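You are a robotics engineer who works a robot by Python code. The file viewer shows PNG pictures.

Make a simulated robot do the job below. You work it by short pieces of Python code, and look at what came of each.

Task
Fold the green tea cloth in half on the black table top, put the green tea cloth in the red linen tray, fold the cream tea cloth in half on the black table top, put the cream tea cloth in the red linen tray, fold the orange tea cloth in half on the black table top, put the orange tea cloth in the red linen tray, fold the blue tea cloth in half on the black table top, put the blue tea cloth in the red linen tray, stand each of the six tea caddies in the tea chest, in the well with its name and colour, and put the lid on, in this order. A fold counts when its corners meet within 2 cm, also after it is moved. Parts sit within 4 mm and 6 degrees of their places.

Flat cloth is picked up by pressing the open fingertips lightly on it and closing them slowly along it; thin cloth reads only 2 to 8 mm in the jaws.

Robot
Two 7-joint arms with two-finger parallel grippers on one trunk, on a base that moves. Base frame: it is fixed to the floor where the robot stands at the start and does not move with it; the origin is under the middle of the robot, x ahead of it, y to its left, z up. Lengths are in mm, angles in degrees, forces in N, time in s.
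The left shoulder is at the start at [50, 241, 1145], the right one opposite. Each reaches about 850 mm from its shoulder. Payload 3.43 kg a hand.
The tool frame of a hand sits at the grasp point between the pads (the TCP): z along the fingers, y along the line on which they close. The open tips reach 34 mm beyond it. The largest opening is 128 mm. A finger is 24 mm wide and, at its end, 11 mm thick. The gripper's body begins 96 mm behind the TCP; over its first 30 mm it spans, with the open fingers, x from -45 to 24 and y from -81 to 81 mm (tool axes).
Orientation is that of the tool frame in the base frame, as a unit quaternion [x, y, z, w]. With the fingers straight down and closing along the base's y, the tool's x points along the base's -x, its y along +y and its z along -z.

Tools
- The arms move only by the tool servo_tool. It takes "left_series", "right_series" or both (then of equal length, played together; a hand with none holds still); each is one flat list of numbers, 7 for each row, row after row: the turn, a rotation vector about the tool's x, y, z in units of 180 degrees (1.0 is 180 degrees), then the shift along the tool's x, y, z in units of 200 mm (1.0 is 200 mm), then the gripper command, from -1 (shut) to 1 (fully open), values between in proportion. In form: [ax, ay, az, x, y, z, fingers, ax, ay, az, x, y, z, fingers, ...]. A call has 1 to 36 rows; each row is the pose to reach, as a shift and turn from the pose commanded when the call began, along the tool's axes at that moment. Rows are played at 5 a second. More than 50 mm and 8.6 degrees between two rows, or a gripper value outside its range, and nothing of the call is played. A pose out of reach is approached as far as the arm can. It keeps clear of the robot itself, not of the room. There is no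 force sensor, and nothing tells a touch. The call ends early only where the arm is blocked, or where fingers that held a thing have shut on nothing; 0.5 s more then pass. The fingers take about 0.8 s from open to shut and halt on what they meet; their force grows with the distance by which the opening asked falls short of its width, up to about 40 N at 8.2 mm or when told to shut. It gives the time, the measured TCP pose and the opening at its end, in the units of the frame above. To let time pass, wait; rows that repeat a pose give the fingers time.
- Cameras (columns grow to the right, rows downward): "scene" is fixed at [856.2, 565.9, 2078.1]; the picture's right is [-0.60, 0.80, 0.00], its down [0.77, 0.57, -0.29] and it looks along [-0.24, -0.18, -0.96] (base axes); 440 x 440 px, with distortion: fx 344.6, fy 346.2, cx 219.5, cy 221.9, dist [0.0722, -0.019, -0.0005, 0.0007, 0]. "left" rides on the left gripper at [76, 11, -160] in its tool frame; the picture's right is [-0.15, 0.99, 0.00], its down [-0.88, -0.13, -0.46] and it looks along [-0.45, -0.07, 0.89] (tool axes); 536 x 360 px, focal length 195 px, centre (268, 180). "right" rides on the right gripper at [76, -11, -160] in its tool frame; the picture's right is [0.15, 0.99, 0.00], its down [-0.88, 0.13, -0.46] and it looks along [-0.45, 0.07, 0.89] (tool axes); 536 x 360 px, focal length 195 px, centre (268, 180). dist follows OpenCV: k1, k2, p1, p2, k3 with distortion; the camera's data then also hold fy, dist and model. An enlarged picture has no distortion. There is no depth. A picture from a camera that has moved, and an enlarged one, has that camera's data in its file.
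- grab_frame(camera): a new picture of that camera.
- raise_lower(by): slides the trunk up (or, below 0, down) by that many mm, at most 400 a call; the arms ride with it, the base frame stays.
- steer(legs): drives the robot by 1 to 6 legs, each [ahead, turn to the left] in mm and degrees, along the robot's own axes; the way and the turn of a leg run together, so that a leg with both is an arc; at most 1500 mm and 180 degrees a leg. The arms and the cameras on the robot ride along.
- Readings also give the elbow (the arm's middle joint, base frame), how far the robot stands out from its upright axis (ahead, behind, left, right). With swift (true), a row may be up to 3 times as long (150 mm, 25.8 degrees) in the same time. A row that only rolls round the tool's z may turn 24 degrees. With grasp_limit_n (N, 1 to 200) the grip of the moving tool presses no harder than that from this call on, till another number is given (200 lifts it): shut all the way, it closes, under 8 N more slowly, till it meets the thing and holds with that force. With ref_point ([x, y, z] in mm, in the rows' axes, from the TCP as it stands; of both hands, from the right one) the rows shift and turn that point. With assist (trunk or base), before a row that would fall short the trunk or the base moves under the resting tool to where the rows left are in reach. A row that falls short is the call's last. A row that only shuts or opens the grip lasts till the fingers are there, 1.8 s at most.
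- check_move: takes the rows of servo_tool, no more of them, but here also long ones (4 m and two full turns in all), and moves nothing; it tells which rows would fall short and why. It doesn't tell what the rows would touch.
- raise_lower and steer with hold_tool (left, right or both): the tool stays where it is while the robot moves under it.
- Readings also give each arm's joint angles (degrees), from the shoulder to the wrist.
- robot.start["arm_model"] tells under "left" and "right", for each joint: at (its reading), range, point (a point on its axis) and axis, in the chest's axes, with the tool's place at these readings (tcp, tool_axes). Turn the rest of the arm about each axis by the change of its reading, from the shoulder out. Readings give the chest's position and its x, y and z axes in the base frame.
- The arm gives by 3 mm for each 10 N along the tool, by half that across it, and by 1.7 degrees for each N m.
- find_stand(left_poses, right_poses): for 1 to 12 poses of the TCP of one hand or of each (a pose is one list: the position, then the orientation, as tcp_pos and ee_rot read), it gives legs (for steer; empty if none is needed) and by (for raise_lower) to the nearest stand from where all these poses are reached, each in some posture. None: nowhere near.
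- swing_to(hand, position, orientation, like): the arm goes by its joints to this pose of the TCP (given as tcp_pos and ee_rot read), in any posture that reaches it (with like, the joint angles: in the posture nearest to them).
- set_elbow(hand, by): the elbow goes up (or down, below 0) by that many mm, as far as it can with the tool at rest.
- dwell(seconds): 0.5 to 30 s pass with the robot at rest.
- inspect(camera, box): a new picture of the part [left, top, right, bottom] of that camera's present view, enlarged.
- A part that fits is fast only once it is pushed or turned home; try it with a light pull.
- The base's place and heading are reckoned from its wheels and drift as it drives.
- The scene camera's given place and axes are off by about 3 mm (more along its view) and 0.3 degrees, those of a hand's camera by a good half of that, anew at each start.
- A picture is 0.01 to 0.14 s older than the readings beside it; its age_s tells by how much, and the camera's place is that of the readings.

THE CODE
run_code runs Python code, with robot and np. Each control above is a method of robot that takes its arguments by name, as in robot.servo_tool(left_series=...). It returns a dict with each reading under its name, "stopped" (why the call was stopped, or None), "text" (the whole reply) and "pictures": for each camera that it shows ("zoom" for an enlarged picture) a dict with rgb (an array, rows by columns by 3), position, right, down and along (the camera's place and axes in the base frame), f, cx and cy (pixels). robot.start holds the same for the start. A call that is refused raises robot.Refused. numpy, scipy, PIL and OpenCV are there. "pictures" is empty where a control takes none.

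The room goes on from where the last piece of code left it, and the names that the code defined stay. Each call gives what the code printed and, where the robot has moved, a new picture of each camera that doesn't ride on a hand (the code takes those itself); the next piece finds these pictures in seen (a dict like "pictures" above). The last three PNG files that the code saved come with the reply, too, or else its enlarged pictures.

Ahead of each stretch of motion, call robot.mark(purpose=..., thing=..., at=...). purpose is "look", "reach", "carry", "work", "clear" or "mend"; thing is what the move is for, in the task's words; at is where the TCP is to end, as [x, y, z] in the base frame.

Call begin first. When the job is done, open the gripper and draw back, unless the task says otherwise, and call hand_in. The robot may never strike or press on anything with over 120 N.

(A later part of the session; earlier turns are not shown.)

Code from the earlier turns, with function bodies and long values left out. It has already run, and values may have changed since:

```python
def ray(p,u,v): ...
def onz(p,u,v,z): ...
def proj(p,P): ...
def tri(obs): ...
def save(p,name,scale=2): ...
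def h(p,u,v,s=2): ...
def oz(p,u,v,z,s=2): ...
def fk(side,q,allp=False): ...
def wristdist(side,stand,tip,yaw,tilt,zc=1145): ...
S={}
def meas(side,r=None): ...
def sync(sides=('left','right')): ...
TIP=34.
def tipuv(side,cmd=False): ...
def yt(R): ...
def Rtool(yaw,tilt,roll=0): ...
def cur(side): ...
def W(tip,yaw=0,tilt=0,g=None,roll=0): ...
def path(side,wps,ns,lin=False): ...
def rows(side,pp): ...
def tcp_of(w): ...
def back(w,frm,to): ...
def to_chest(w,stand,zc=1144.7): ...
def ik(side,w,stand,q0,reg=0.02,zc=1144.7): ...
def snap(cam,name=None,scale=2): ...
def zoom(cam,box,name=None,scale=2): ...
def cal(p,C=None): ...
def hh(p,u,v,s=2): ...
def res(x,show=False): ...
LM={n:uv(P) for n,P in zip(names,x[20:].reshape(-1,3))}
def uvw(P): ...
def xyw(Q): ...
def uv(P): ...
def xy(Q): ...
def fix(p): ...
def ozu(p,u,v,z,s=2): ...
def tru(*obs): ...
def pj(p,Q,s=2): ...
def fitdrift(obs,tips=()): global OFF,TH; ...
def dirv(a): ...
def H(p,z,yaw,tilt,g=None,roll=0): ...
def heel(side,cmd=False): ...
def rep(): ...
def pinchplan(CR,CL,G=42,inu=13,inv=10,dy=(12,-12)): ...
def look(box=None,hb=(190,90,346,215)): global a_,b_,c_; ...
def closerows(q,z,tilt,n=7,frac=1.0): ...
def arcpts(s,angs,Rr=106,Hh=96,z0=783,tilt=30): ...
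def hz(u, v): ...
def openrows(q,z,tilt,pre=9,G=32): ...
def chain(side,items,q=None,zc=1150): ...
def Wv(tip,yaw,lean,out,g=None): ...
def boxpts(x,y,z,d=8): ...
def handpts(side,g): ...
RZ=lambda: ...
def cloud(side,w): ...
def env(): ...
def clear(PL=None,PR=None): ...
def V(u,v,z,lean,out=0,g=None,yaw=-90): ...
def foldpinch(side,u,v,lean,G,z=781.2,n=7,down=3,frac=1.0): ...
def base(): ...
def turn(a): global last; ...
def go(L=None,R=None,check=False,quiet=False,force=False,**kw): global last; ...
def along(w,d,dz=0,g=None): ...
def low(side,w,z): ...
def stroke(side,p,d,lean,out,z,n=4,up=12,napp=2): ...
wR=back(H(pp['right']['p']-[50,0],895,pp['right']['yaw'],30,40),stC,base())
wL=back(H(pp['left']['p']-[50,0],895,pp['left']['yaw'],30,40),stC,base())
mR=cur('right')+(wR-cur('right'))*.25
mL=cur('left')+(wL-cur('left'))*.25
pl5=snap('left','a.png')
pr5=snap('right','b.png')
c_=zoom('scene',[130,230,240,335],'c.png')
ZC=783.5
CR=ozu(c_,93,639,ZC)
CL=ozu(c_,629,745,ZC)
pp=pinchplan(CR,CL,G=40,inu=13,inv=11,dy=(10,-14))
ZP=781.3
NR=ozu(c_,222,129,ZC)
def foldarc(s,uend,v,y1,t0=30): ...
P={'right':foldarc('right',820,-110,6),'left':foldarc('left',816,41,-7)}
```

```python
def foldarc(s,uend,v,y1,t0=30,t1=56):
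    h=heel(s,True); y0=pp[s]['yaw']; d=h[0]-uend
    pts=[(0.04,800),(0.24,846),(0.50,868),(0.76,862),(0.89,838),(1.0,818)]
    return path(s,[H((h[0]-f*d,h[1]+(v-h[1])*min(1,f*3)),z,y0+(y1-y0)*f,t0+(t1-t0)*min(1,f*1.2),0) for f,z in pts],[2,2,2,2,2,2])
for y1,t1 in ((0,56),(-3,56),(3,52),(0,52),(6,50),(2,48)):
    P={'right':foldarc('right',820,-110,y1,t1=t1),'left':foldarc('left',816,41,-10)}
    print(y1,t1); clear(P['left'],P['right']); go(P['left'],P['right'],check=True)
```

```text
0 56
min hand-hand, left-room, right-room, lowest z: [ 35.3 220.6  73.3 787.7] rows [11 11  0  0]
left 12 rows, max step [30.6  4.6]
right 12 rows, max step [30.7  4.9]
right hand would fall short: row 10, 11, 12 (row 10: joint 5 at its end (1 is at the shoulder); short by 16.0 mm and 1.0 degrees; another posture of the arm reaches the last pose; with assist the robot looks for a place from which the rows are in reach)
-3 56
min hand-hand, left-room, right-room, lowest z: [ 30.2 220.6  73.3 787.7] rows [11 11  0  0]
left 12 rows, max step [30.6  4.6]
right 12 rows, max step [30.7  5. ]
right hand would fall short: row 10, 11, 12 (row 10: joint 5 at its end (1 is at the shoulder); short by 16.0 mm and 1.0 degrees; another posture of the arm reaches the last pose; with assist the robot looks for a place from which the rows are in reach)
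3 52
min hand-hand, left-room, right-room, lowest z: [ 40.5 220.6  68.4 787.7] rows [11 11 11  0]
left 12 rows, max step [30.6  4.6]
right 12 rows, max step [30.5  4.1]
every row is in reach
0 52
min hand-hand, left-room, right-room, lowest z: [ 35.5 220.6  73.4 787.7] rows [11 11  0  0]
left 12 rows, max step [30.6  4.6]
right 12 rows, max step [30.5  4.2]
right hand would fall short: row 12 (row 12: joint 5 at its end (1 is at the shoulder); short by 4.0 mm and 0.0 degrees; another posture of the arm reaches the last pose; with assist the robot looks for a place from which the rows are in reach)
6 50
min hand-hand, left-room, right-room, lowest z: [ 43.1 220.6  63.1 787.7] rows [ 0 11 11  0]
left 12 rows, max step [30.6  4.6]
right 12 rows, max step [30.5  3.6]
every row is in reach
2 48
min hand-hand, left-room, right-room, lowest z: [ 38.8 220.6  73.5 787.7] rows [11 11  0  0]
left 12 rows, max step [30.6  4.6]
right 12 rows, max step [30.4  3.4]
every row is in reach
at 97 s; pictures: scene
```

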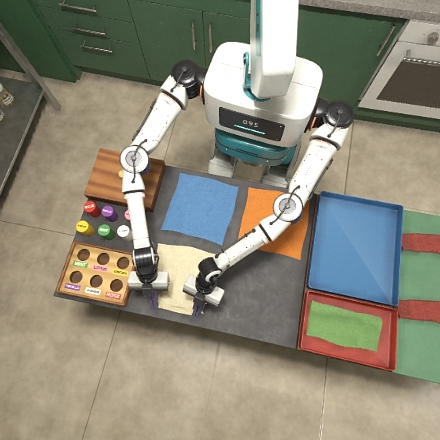

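```python
P={'right':foldarc('right',820,-110,9,t1=52),'left':foldarc('left',816,41,-9)}
clear(P['left'],P['right'])
go(P['left'],P['right'])
look([140,225,230,305],hb=(130,40,406,225))
```

```text
min hand-hand, left-room, right-room, lowest z: [ 43.1 218.8  51.5 787.7] rows [ 0 11 11  0]
left heel [816.6  41.4 818.3] cmd [816.  41. 818.] ytr [-8.7 55.8 -0.2] grip 2.0 q [86, 5, -118, 99, 23, -79, 115]
right heel [ 819.7 -110.6  818.6] cmd [ 820. -110.  818.] ytr [ 8.9 52.1  0.1] grip 2.0 q [77, 53, -105, 113, -164, 46, -99]
base [264.8 132.2] -6.7 chest z 1151.0 t 100.2 stopped None
at 100 s; pictures: scene, rl.png, s.png
```

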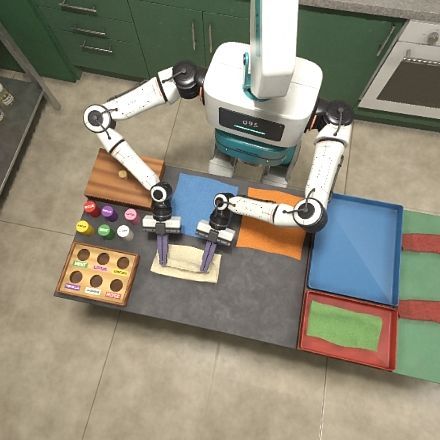

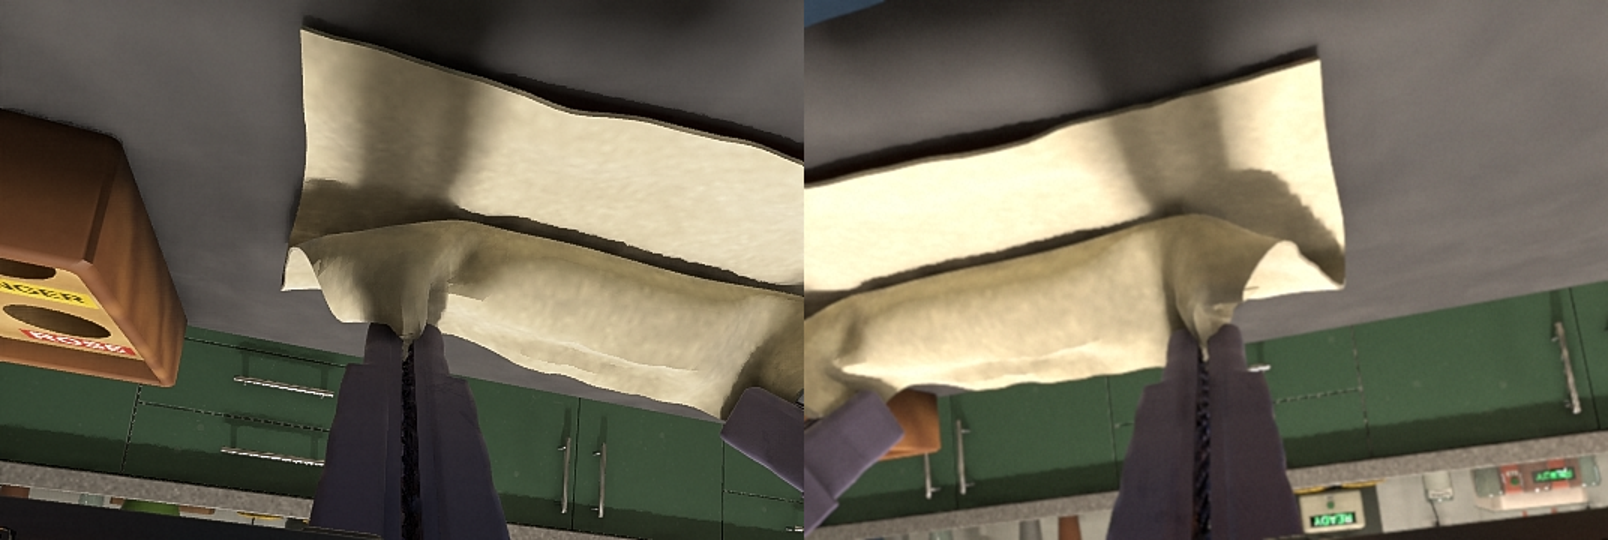

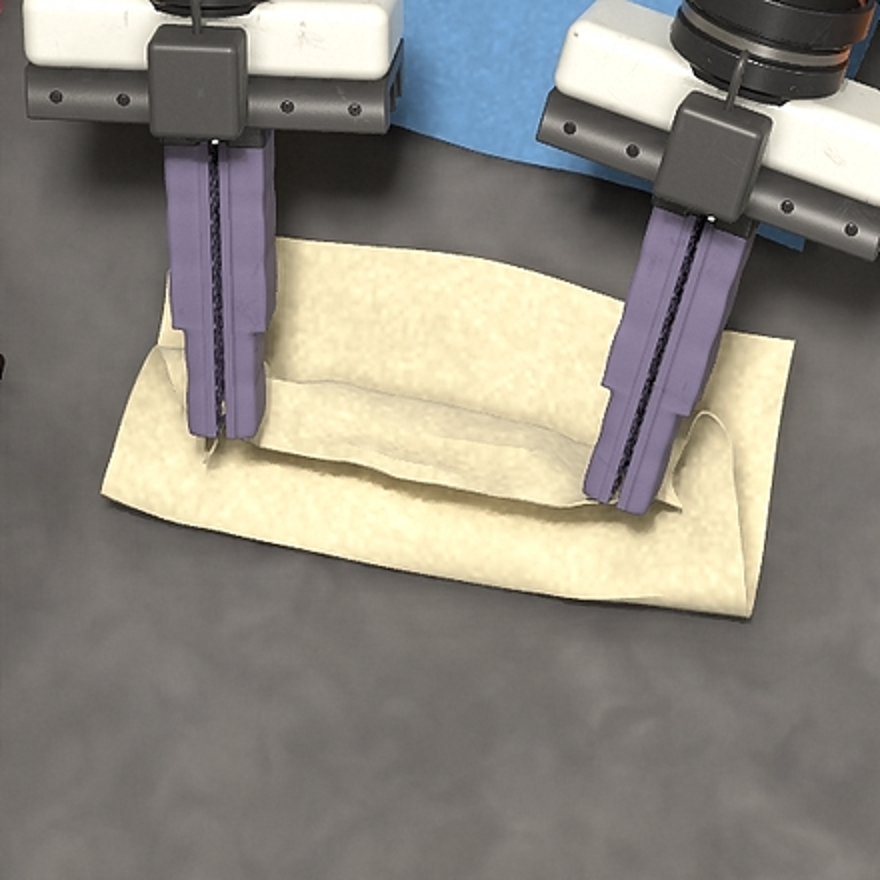

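```python
print('near',ozu(*hz(301,31),783),ozu(*hz(1320,60),783),ozu(c_,795,340,783))
print('fold',ozu(c_,101,494,790),ozu(c_,420,574,790),ozu(c_,752,617,790))
```

```text
near [ 745.9 -158.4  783. ] [745.6  91.2 783. ] [743.1  90.3 783. ]
fold [ 857.1 -158.3  790. ] [862.2 -31.  790. ] [852.6  96.2 790. ]
at 100 s; pictures: none, as the robot has not moved
```

```python
P={'right':path('right',[H((823,-110),820,9,51,20),H((820,-113),823,9,49,40),H((795,-120),834,8,40,40),H((765,-127),838,4,24,20)],[1,2,2,3]),
   'left':path('left',[H((820,41),820,-9,55,20),H((817,44),823,-9,52,40),H((792,51),834,-8,42,40),H((762,58),838,-4,24,20)],[1,2,2,3])}
clear(P['left'],P['right'])
robot.mark(purpose='clear',thing='cream tea cloth',at=tcp_of(P['right'][-1]))
go(P['left'],P['right'])
look([140,225,230,305],hb=(170,70,366,200))
```

```text
min hand-hand, left-room, right-room, lowest z: [ 47.5 221.   55.2 819.6] rows [0 0 0 0]
left heel [762.5  57.7 837.8] cmd [762.  58. 838.] ytr [-4.2 24.1  0. ] grip 20.0 q [91, 9, -102, 94, 65, -78, 92]
right heel [ 765.8 -127.4  837.5] cmd [ 765. -127.  838.] ytr [ 4.1 24.  -0. ] grip 20.0 q [94, 48, -107, 109, -112, 61, -122]
base [264.8 132.2] -6.7 chest z 1151.9 t 102.9 stopped None
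at 103 s; pictures: scene, rl.png, s.png
```

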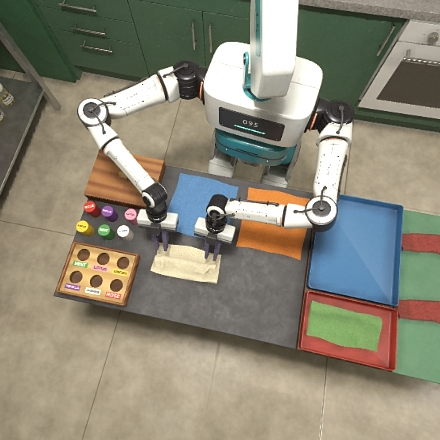

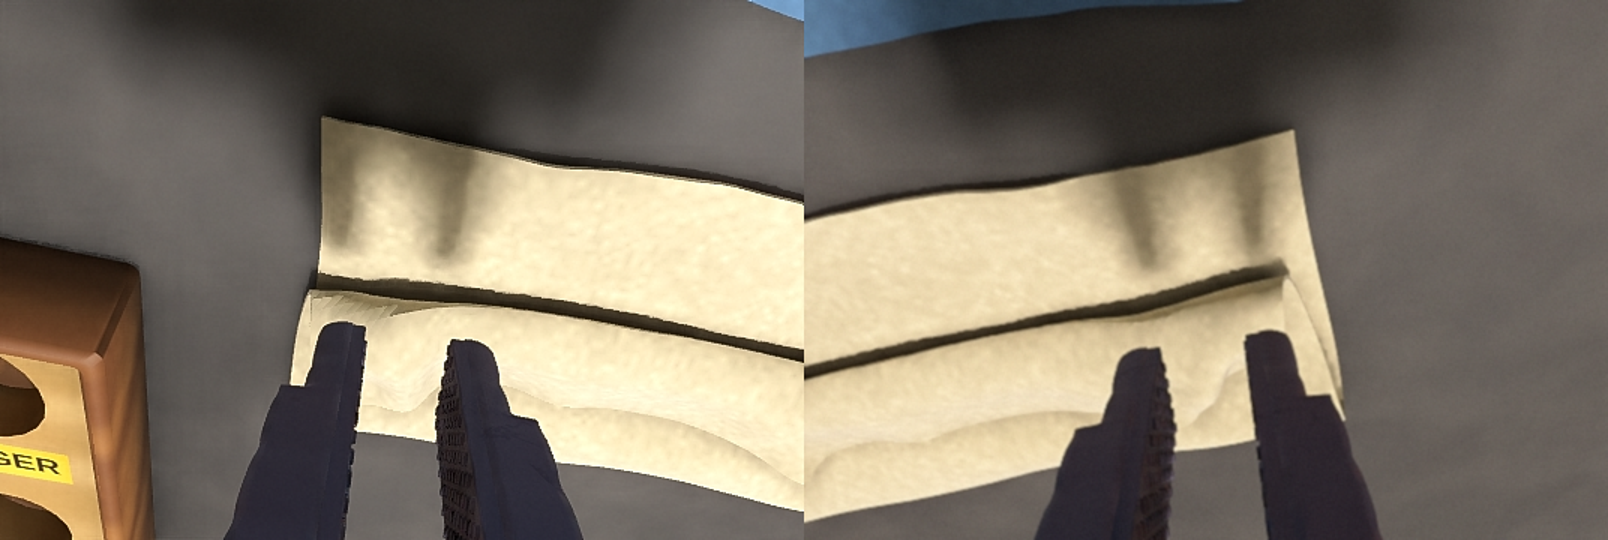

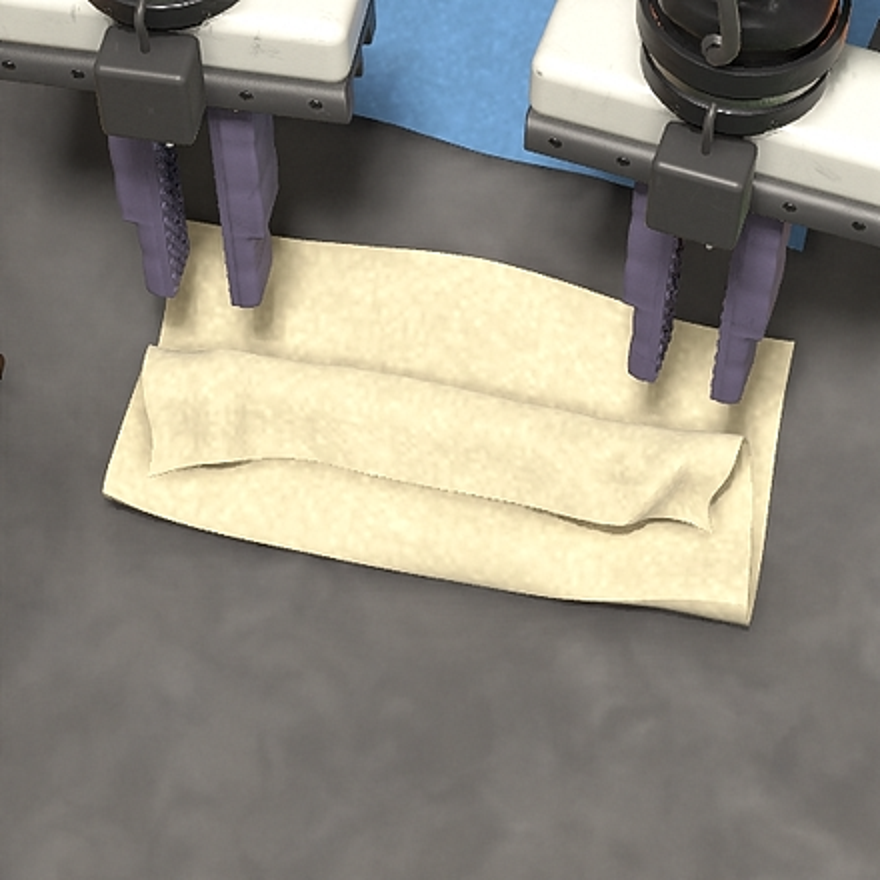

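```python
print('hem edge',[ozu(c_,u,v,790) for u,v in [(152,474),(240,463),(450,492),(625,527),(709,532)]],'curl',[ozu(c_,u,v,793) for u,v in [(148,346),(450,388),(745,435)]])
def sweep(s,u0,v0,v1,yaw):
    a=path(s,[H((u0-25,v0),826,yaw,14,0),H((u0,v0),805,yaw,10,0),H((u0,v0),783.2,yaw,10,0)],[2,2,3])
    b=[H((u0-7*k,v0),783.2,yaw,10,0) for k in (1,2,3)]
    c=[H((u0-21-d,v0+(v1-v0)*d/58),786.2,yaw,10,0) for d in (9,19,29,39,49,58)]
    return np.vstack([a,b,c])
P={'right':sweep('right',829,-124,-130,0),'left':sweep('left',826,55,61,0)}
clear(P['left'],P['right'])
robot.mark(purpose='mend',thing='cream tea cloth',at=tcp_of(P['right'][-1]))
go(P['left'],P['right'])
look([140,225,230,305],hb=(170,70,366,200))
```

```text
hem edge [array([ 845.7, -141. ,  790. ]), array([ 834.7, -108.9,  790. ]), array([829.4, -27.1, 790. ]), array([828.9,  41.6, 790. ]), array([824.3,  73.5, 790. ])] curl [array([ 798. , -154.7,  793. ]), array([790.5, -36. , 793. ]), array([785.5,  79.5, 793. ])]
min hand-hand, left-room, right-room, lowest z: [ 47.1 218.3  66.1 783.1] rows [ 2  6 11  7]
left heel [746.4  59.8 786.1] cmd [747.   61.  786.2] ytr [-0.  10.   0.1] grip 0.0 q [84, 7, -100, 81, 76, -77, 84]
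right heel [ 749.8 -130.2  786.2] cmd [ 750.  -130.   786.2] ytr [-0.   9.8 -0.2] grip 0.0 q [91, 40, -108, 95, -99, 66, -129]
base [264.8 132.2] -6.7 chest z 1150.4 t 107.3 stopped None
at 107 s; pictures: scene, rl.png, s.png
```

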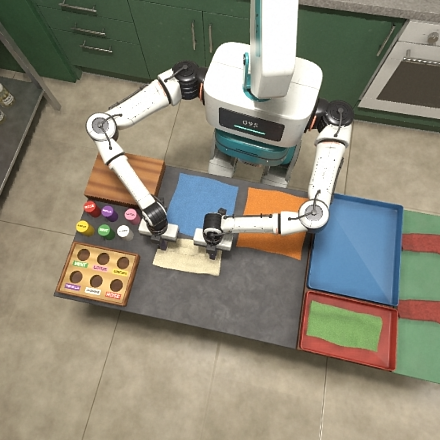

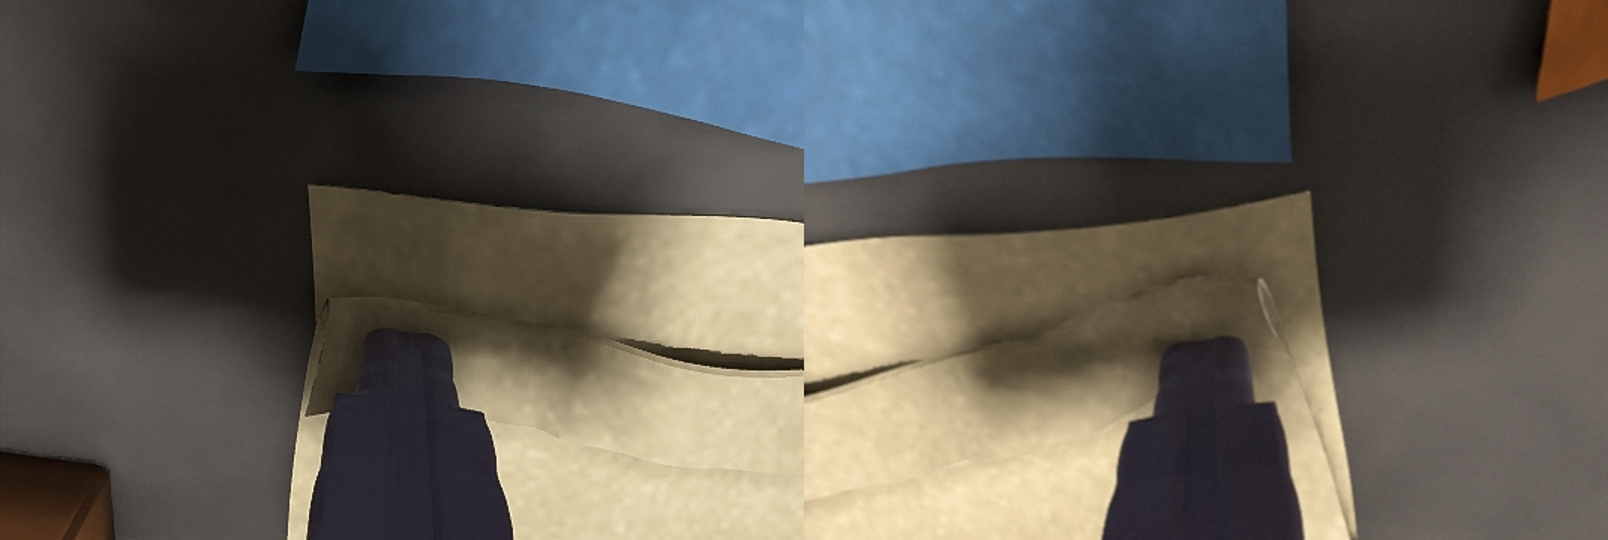

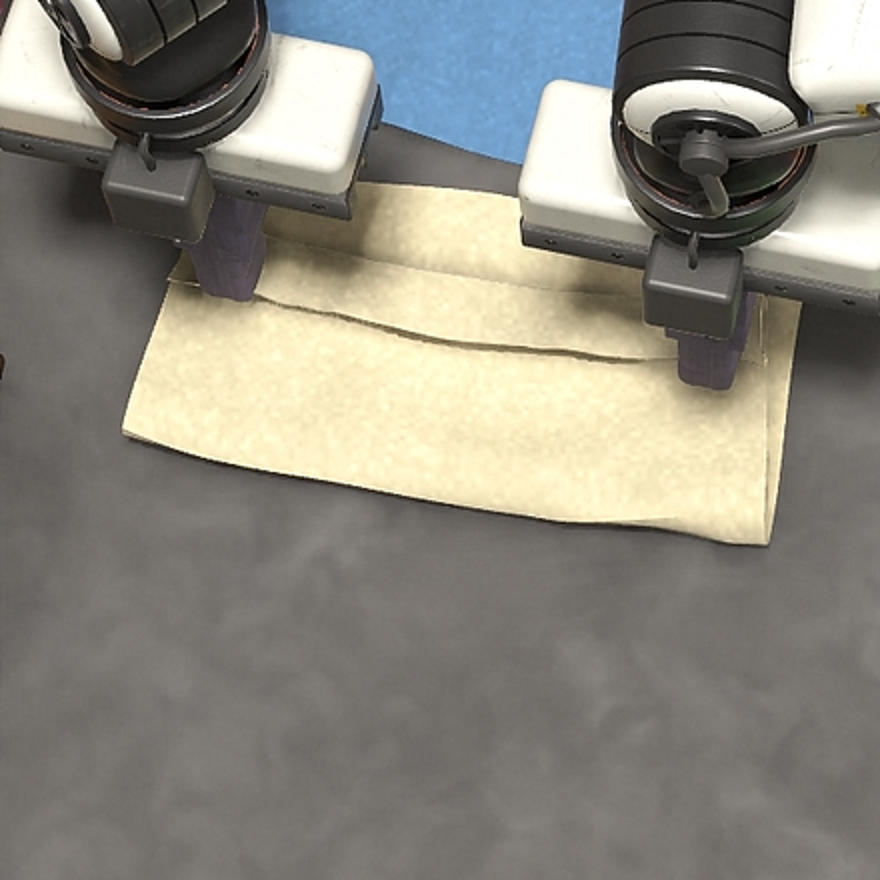

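```python
P={'right':path('right',[H((752,-130),812,0,10,0),H((790,-128),826,0,10,0)],[2,2]),'left':path('left',[H((749,61),812,0,10,0),H((787,59),826,0,10,0)],[2,2])}
go(P['left'],P['right'])
look([140,220,230,300],hb=(170,30,366,160))
```

```text
left heel [786.5  58.4 825.6] cmd [787.  59. 826.] ytr [-0.   9.9  0.1] grip 0.0 q [88, 5, -98, 72, 81, -79, 75]
right heel [ 790.1 -127.5  825.6] cmd [ 790. -128.  826.] ytr [-0.   9.8 -0.2] grip 0.0 q [93, 36, -105, 86, -93, 70, -136]
base [264.8 132.2] -6.7 chest z 1148.6 t 108.6 stopped None
at 109 s; pictures: scene, rl.png, s.png
```

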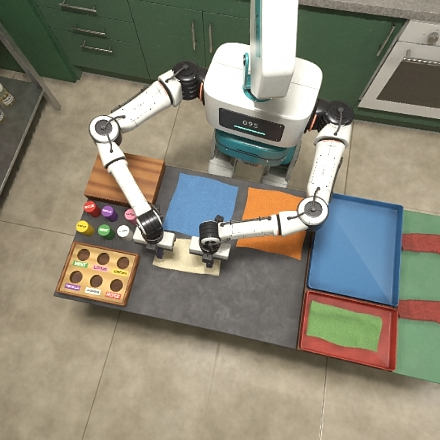

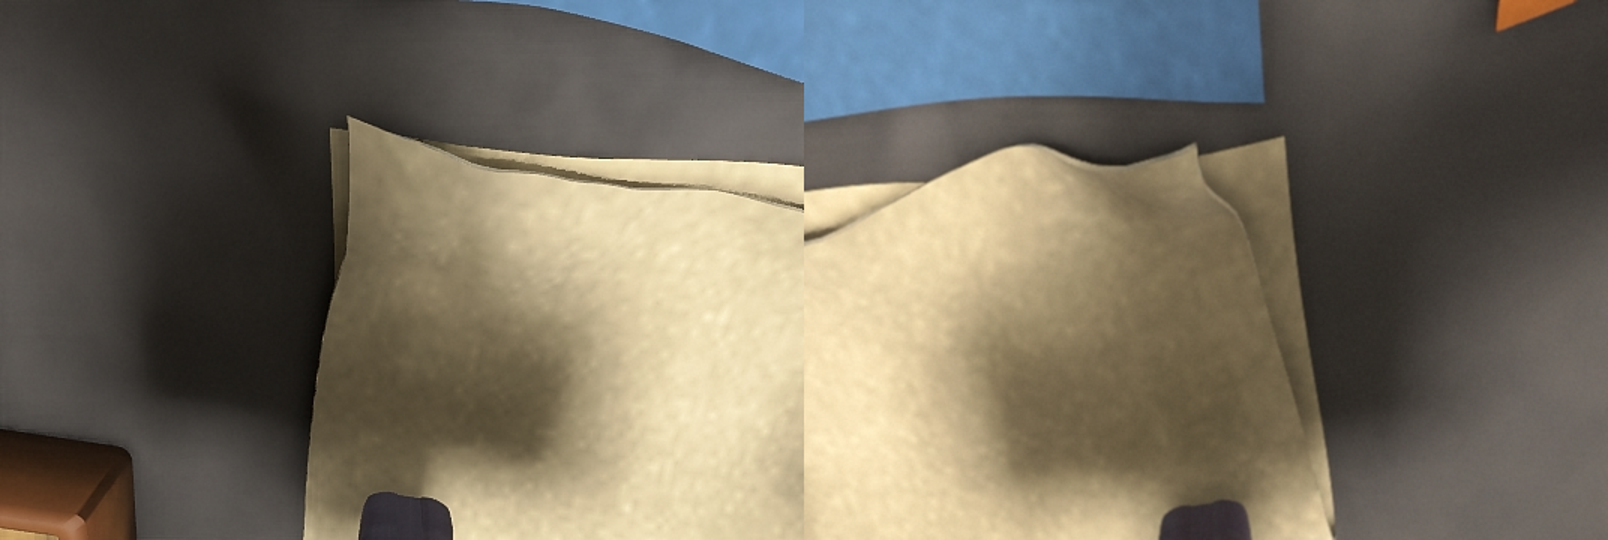

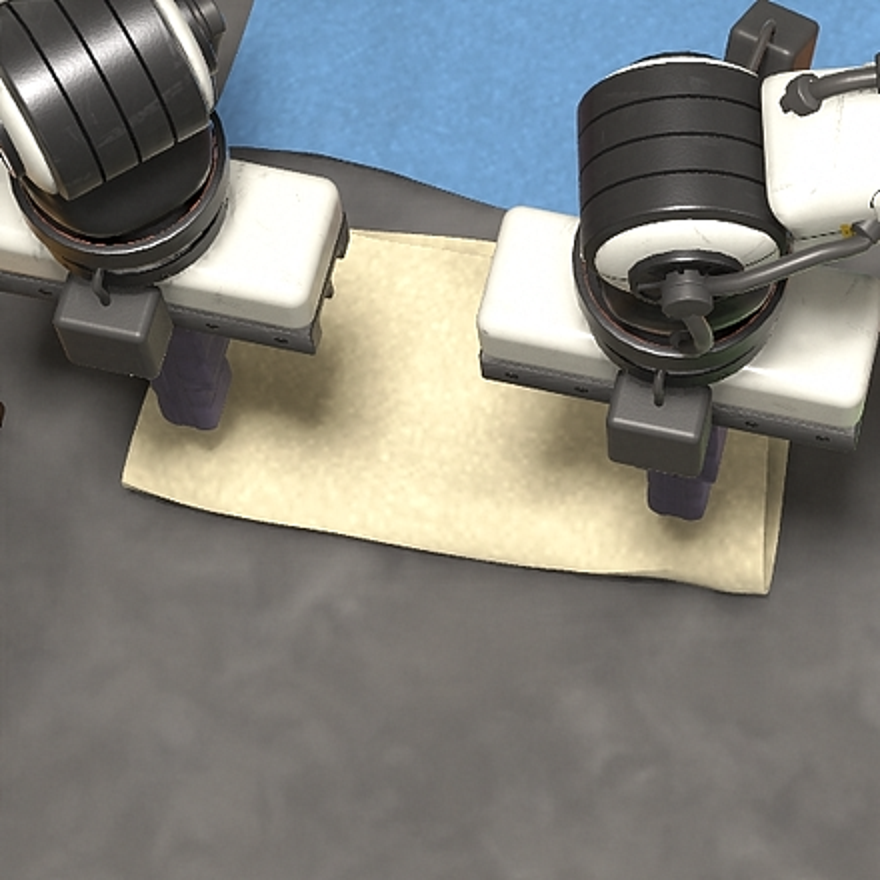

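```python
za=zoom('left',[60,30,330,130],'a.png'); zb=zoom('right',[220,30,490,130],'b.png')
print('low',ozu(*hz(330,128),783),ozu(*hz(1284,137),783),'top',[ozu(*hz(348,116),z) for z in (786,795)],[ozu(*hz(1196,143),z) for z in (786,795)])
print('fold',ozu(c_,121,484,790),ozu(c_,440,552,790),ozu(c_,768,594,790))
```

```text
low [ 717.9 -157.7  783. ] [715.1  90.7 783. ] top [array([ 714.6, -153.5,  786. ]), array([ 713.8, -152.8,  795. ])] [array([712.9,  69.8, 786. ]), array([711.9,  69.8, 795. ])]
fold [ 833.7 -156.6  790. ] [834.5 -29.8 790. ] [824.9  96.6 790. ]
at 109 s; pictures: a.png, b.png
```

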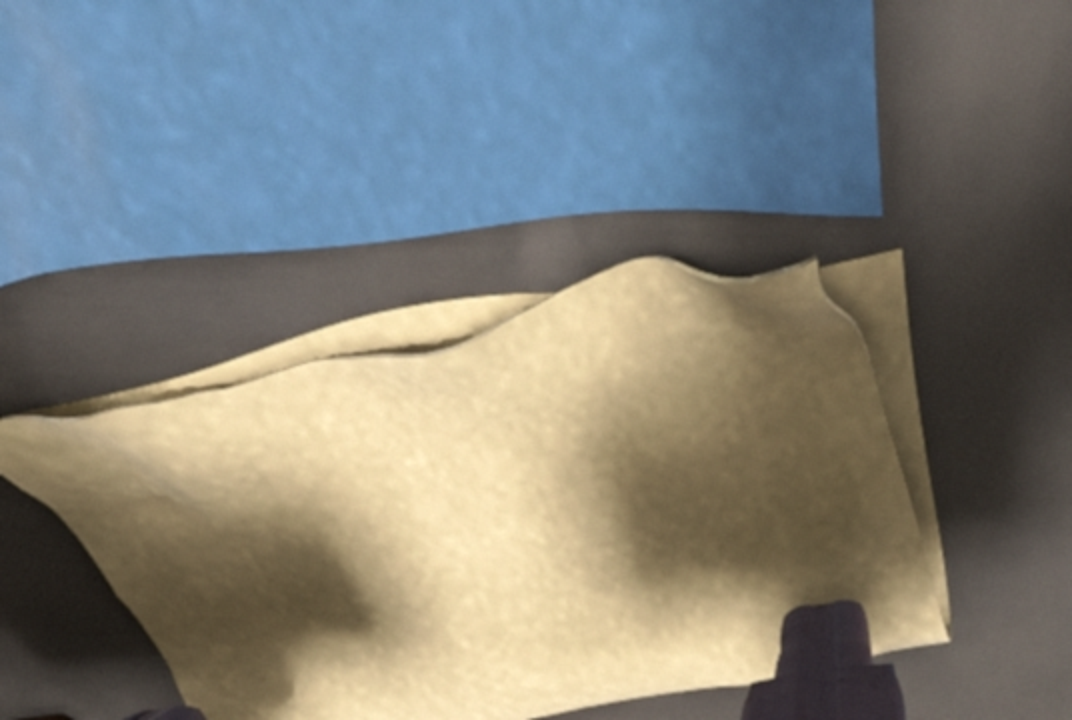

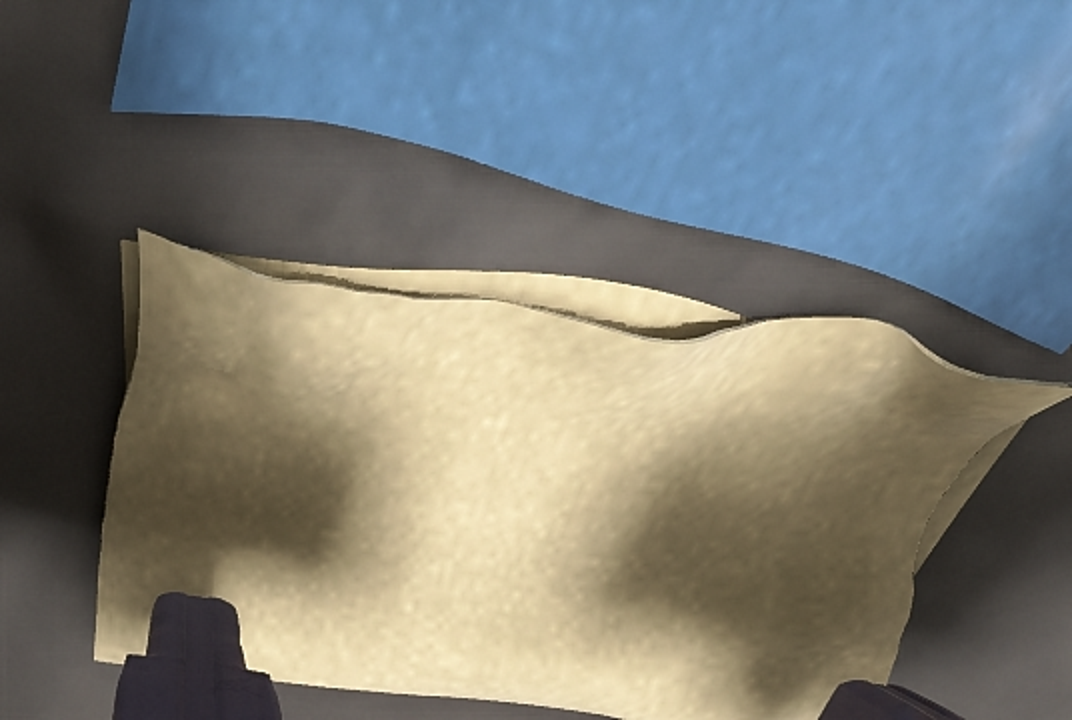

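```python
za2=zoom('left',[10,40,130,130],'a.png'); zb2=zoom('right',[420,50,536,140],'b.png')
```

```text
at 109 s; pictures: a.png, b.png
```

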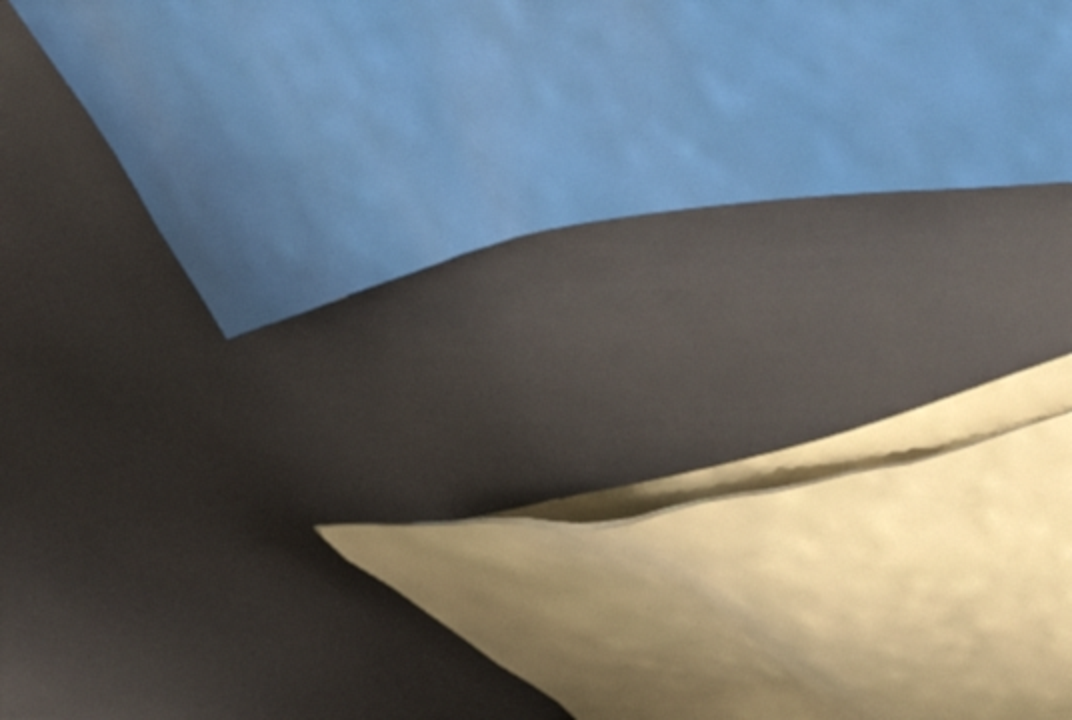

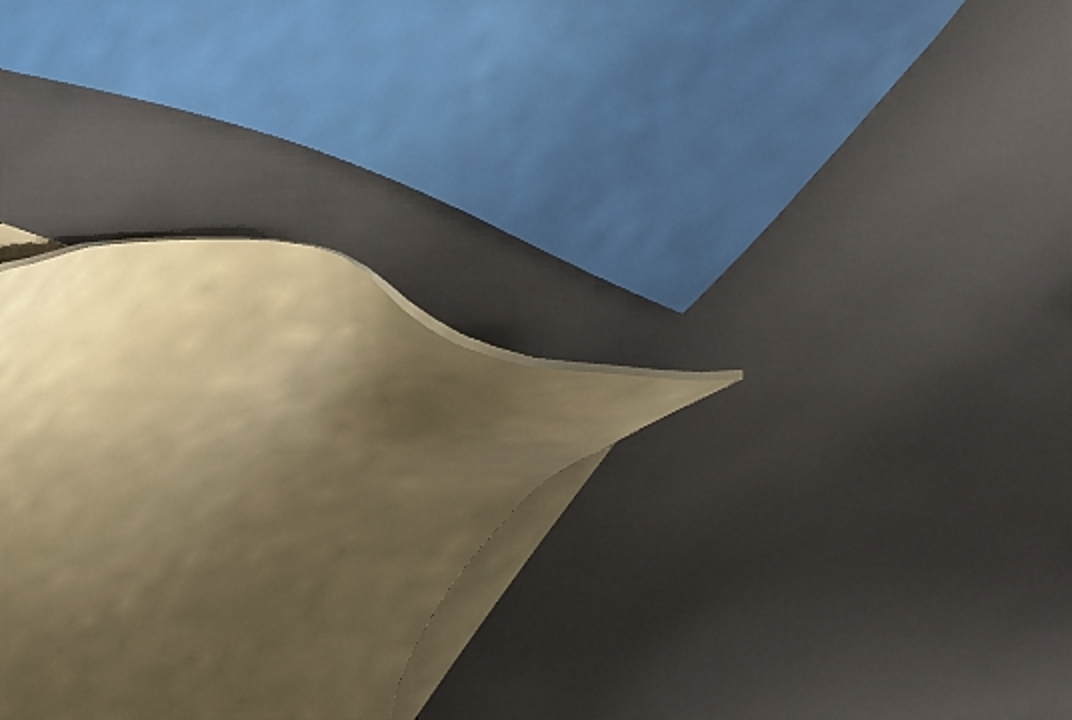

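```python
print('top R',tru((zb,139,230),(za2,315,526)),'top L',tru((za,817,260),(zb2,743,376)))
print('blue corners',tru((zb,111,110),(za2,227,339)),tru((za,882,216),(zb2,682,313)))
```

```text
top R (array([ 713.5, -152.2,  801. ]), [0.018490018739160473, 0.018490018739036836]) top L (array([711.2,  69.9, 810. ]), [0.2488764185075797, 0.24887641850777803])
blue corners (array([ 693.5, -161.9,  784.9]), [0.33824967504256076, 0.33824967504230646]) (array([707.9,  86.9, 781.1]), [0.10034640257670405, 0.10034640257652838])
at 109 s; pictures: none, as the robot has not moved
```

```python
def smooth(s,p0,p1,p2,ztop,yaw=0,z=782.6,napp=3):
    a=path(s,[H(p0,ztop,yaw,12,0),H(p1,z,yaw,12,0)],[napp,3])
    return np.vstack([a,[H(np.array(p1)+(np.array(p2)-p1)*k/4,z,yaw,12,0) for k in (1,2,3,4)]])
P={'right':smooth('right',(726,-142),(724,-147),(726,-155),808),'left':smooth('left',(724,59),(722,67),(724,86),816)}
clear(P['left'],P['right'])
robot.mark(purpose='work',thing='cream tea cloth',at=tcp_of(P['right'][-1]))
go(P['left'],P['right'])
look([140,220,230,300])
```

```text
min hand-hand, left-room, right-room, lowest z: [ 61.  230.1  66.9 782.5] rows [0 5 9 5]
left heel [724.   85.2 783.1] cmd [724.   86.  782.6] ytr [-0.1 12.  -0.1] grip 0.0 q [85, 12, -103, 92, 72, -76, 91]
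right heel [ 725.9 -155.2  782.9] cmd [ 726.  -155.   782.6] ytr [-0.1 11.8  0.1] grip 0.0 q [90, 48, -109, 103, -104, 64, -127]
base [264.8 132.2] -6.7 chest z 1150.6 t 111.0 stopped None
at 111 s; pictures: scene, rl.png, s.png
```

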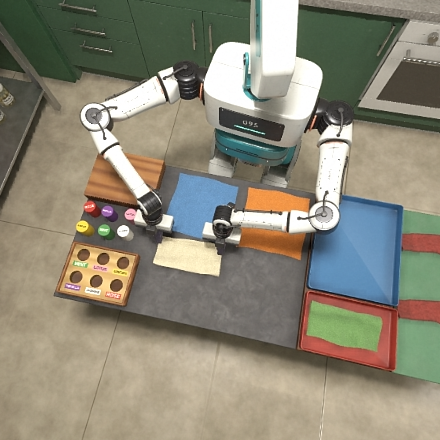

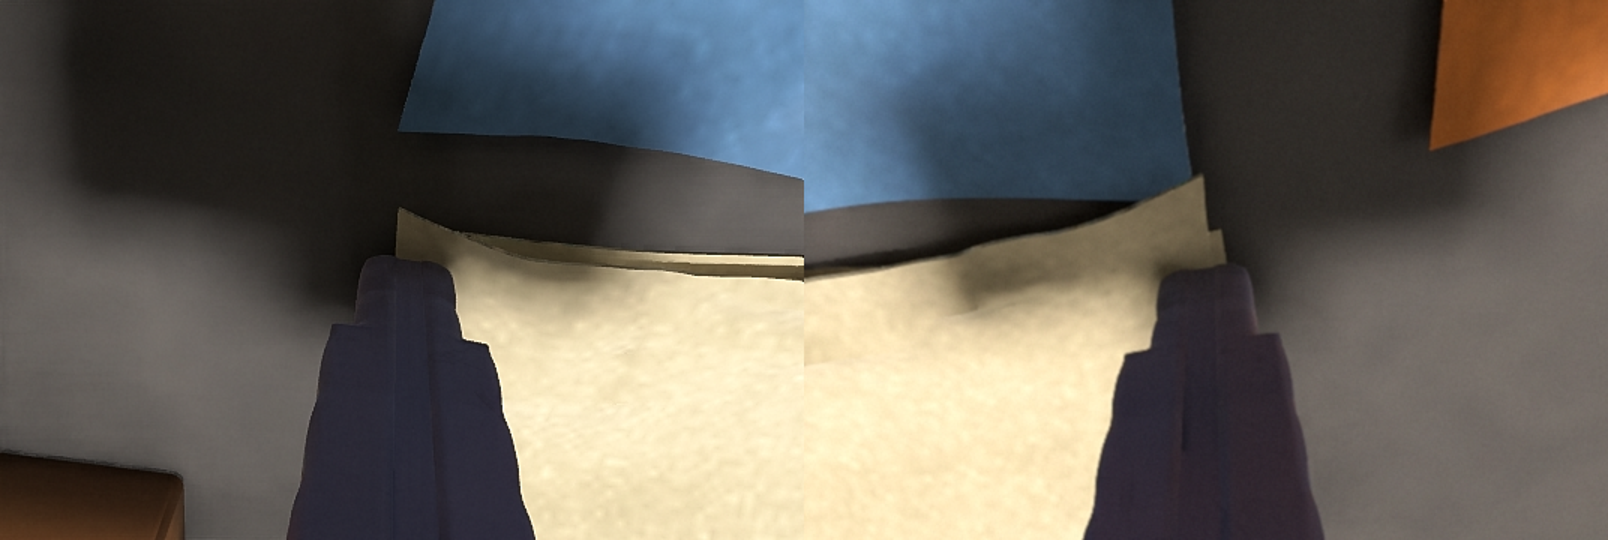

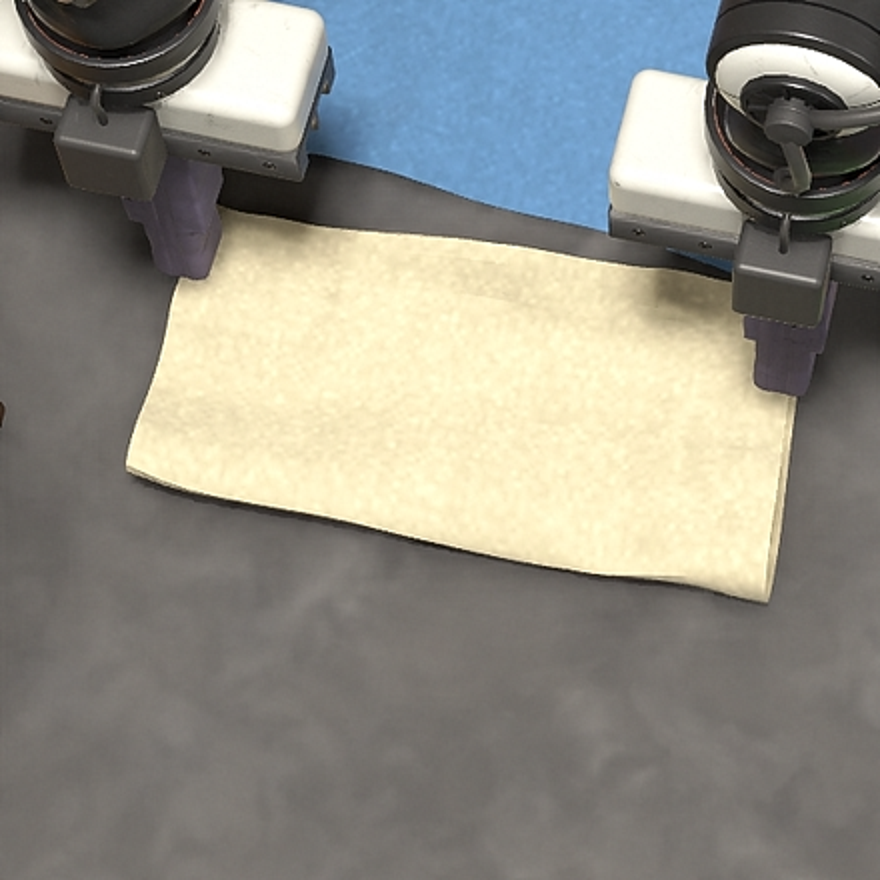

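```python
print('top',ozu(*hz(399,207),786),ozu(*hz(1202,174),786),'low L',ozu(*hz(1222,230),783),'fold',[ozu(c_,u,v,790) for u,v in [(126,468),(240,505),(450,549),(660,580),(768,602)]])
G=40; vR,vL=-114,50; uR,uL=833+5-21,830+5-21
P={'right':np.vstack([path('right',[H((727,-155),782.6,0,12,0)],[2]),[H((727,-155),795,0,12,0)]]),'left':np.vstack([path('left',[H((731,87),782.6,0,12,0)],[2]),[H((731,87),795,0,12,0)]])}
def extend(side,P0,wps,ns):
    keep=dict(S[side]); w=P0[-1]; R=Rtool(*w[3:6]); S[side].update(P=xy(w[:3])-R[:,2]*TIP,R=R,g=w[6])
    out=np.vstack([P0,path(side,wps,ns)]); S[side].update(keep); return out
P['right']=extend('right',P['right'],[W((770,-135,835),-45,4,G),V(uR,vR,803,8,0,G)],[6,6])
P['left']=extend('left',P['left'],[W((770,72,835),-45,8,G),V(uL,vL,803,-4,0,G)],[6,6])
clear(P['left'],P['right']); go(P['left'],P['right'],check=True)
```

```text
top [ 710.7 -159.4  786. ] [699.   89.7 786. ] low L [714.8  92.1 783. ] fold [array([ 827.2, -156.3,  790. ]), array([ 832.3, -109.5,  790. ]), array([832.6, -26.3, 790. ]), array([828. ,  55.1, 790. ]), array([827.9,  97.3, 790. ])]
min hand-hand, left-room, right-room, lowest z: [ 65.6 248.6  66.9 782.5] rows [14 14  0  0]
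left 15 rows, max step [14.   7.5]
right 15 rows, max step [13.2  7.8]
every row is in reach
at 111 s; pictures: scene
```

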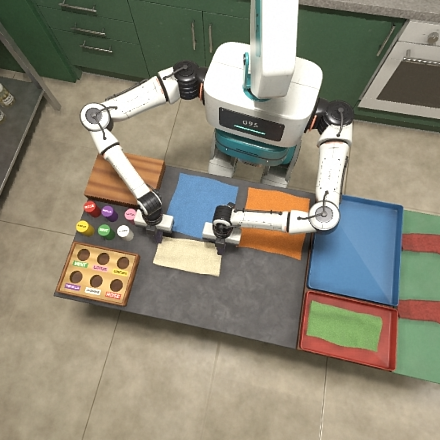

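```python
P={'right':np.vstack([path('right',[H((728,-155),782.6,0,12,0)],[3]),[H((728,-155),795,0,12,0)]]),'left':np.vstack([path('left',[H((734,87),782.6,0,12,0)],[3]),[H((734,87),795,0,12,0)]])}
P['right']=extend('right',P['right'],[W((770,-135,835),-45,4,G),V(uR,vR,803,12,0,G)],[6,6])
P['left']=extend('left',P['left'],[W((770,72,835),-45,6,G),V(uL,vL,803,2,0,G)],[6,6])
clear(P['left'],P['right'])
robot.mark(purpose='reach',thing='cream tea cloth',at=tcp_of(P['right'][-1]))
go(P['left'],P['right'])
look([140,220,230,300],hb=(130,40,386,215))
za=snap('left','a.png')
```

```text
min hand-hand, left-room, right-room, lowest z: [ 57.2 237.4  66.9 782.5] rows [15 15  0  0]
left heel [813.3  60.8 803.6] cmd [814.   61.5 803.8] ytr [-90.1  -2.1  -0.1] grip 38.4 q [84, -6, -98, 44, 90, -83, -33]
right heel [ 817.4 -102.7  807.5] cmd [ 817.  -102.8  807.8] ytr [-90.2 -12.    0. ] grip 41.2 q [85, 30, -97, 63, -78, 74, -66]
base [264.8 132.2] -6.7 chest z 1152.4 t 115.0 stopped None
at 115 s; pictures: scene, rl.png, s.png, a.png
```

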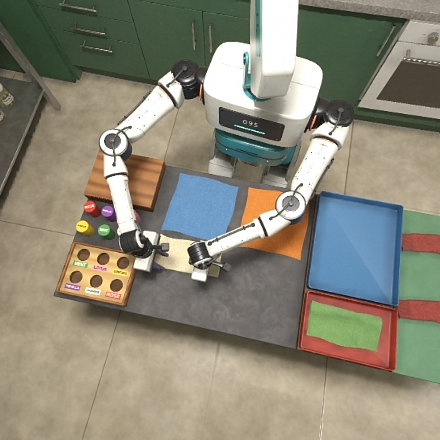

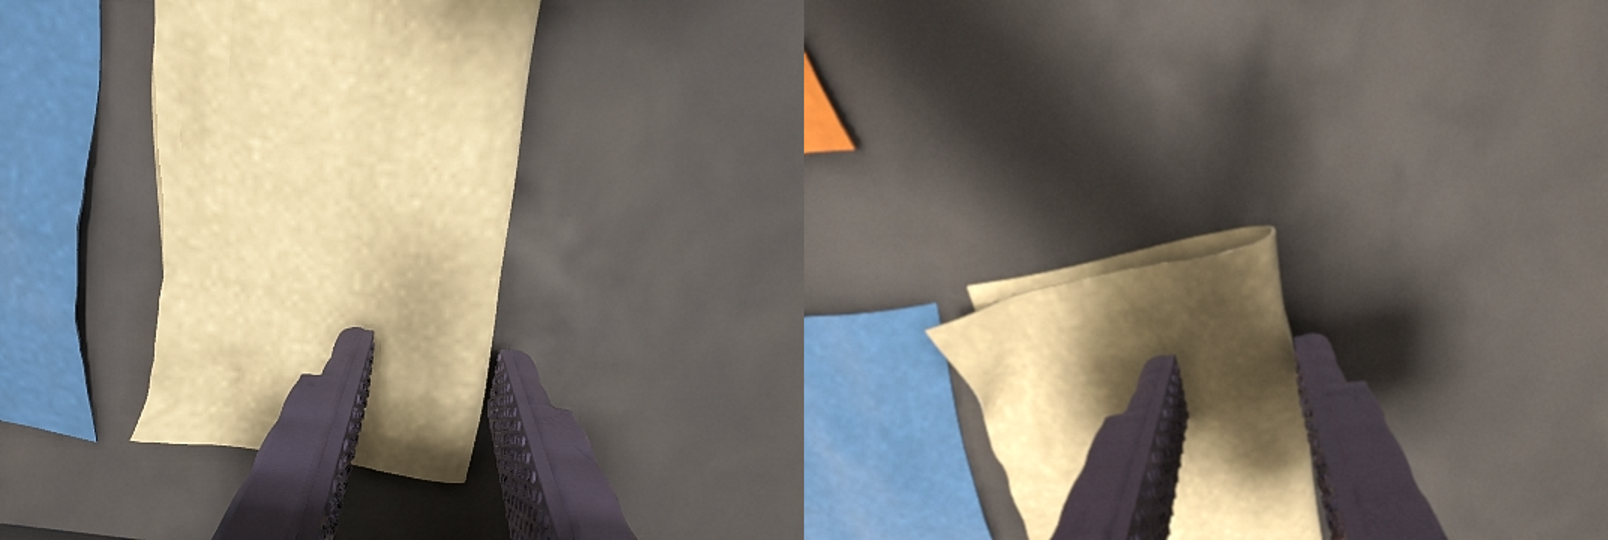

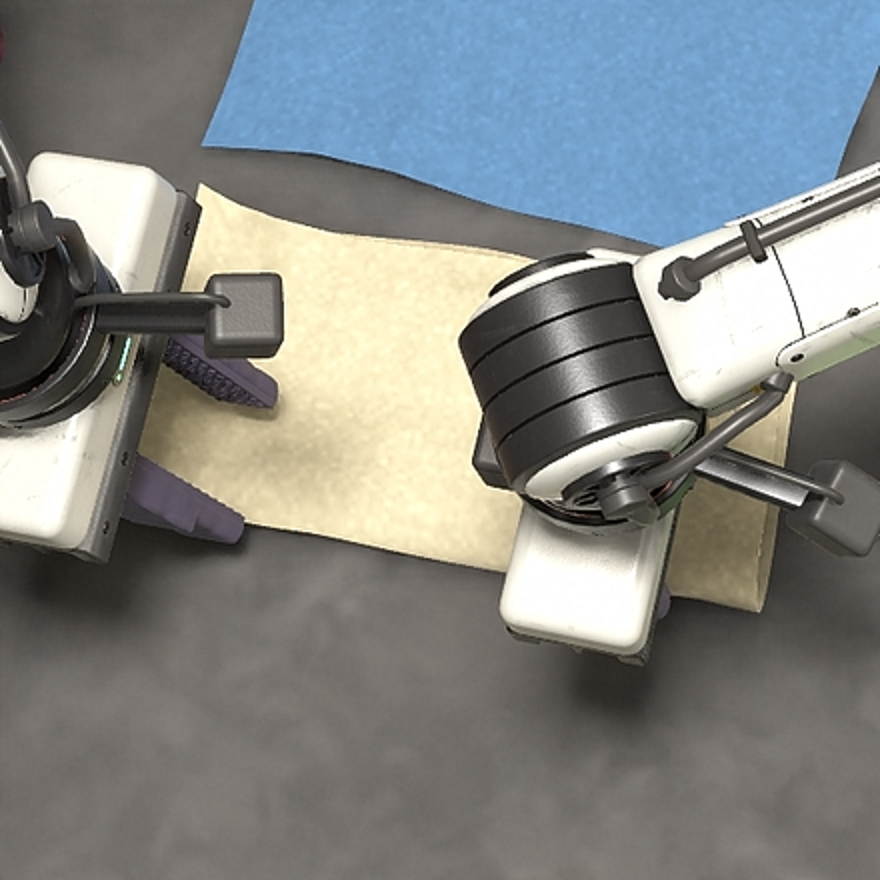

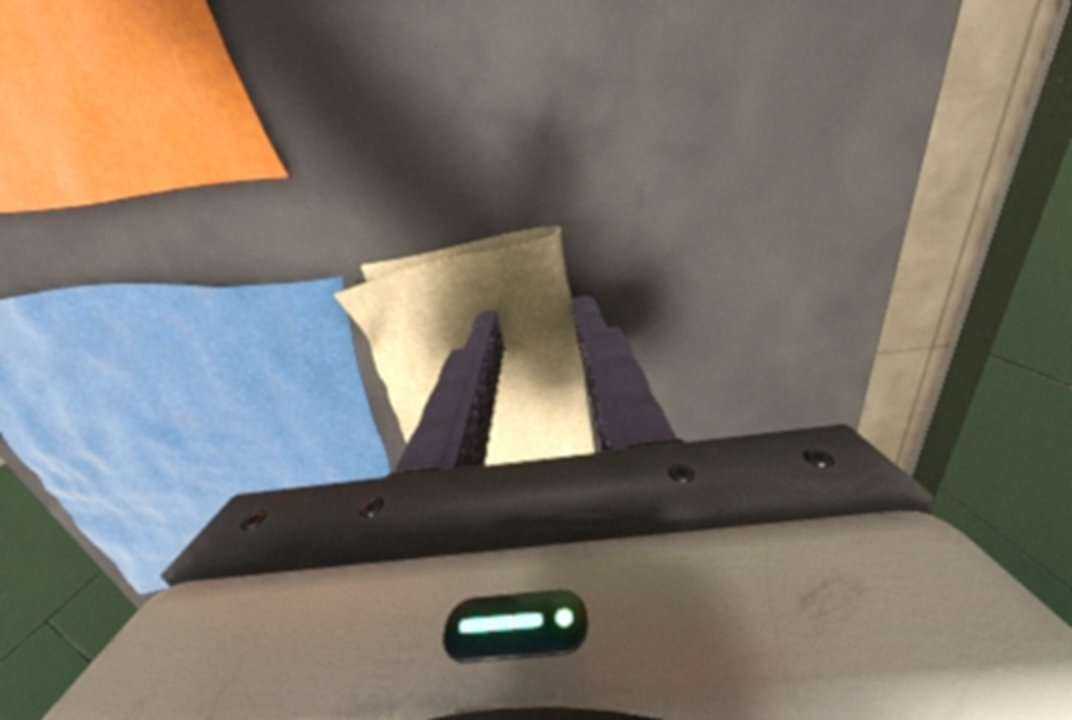

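```python
print('low L',ozu(*hz(967,286),782.5),'top L',[ozu(*hz(925,331),z) for z in (788,795,802)])
print('top R',tru(hz(131,441),(c_,199,184)))
print('fold',[ozu(*hz(u,v),789) for u,v in [(466,480),(492,345),(520,150),(1277,228),(1296,340),(1320,520)]])
zb=snap('right','a.png')
```

```text
low L [721.5  90.2 782.5] top L [array([703.8,  77.8, 788. ]), array([707.8,  79.1, 795. ]), array([711.8,  80.5, 802. ])]
top R (array([ 712.1, -156.4,  794. ]), [0.1573564770083719, 0.15735647700829003])
fold [array([ 837.5, -157.1,  789. ]), array([ 838.8, -103.9,  789. ]), array([837.3, -37.6, 789. ]), array([832.7,  94.1, 789. ]), array([834.8,  55.2, 789. ]), array([836.3, -22.1, 789. ])]
at 115 s; pictures: a.png
```

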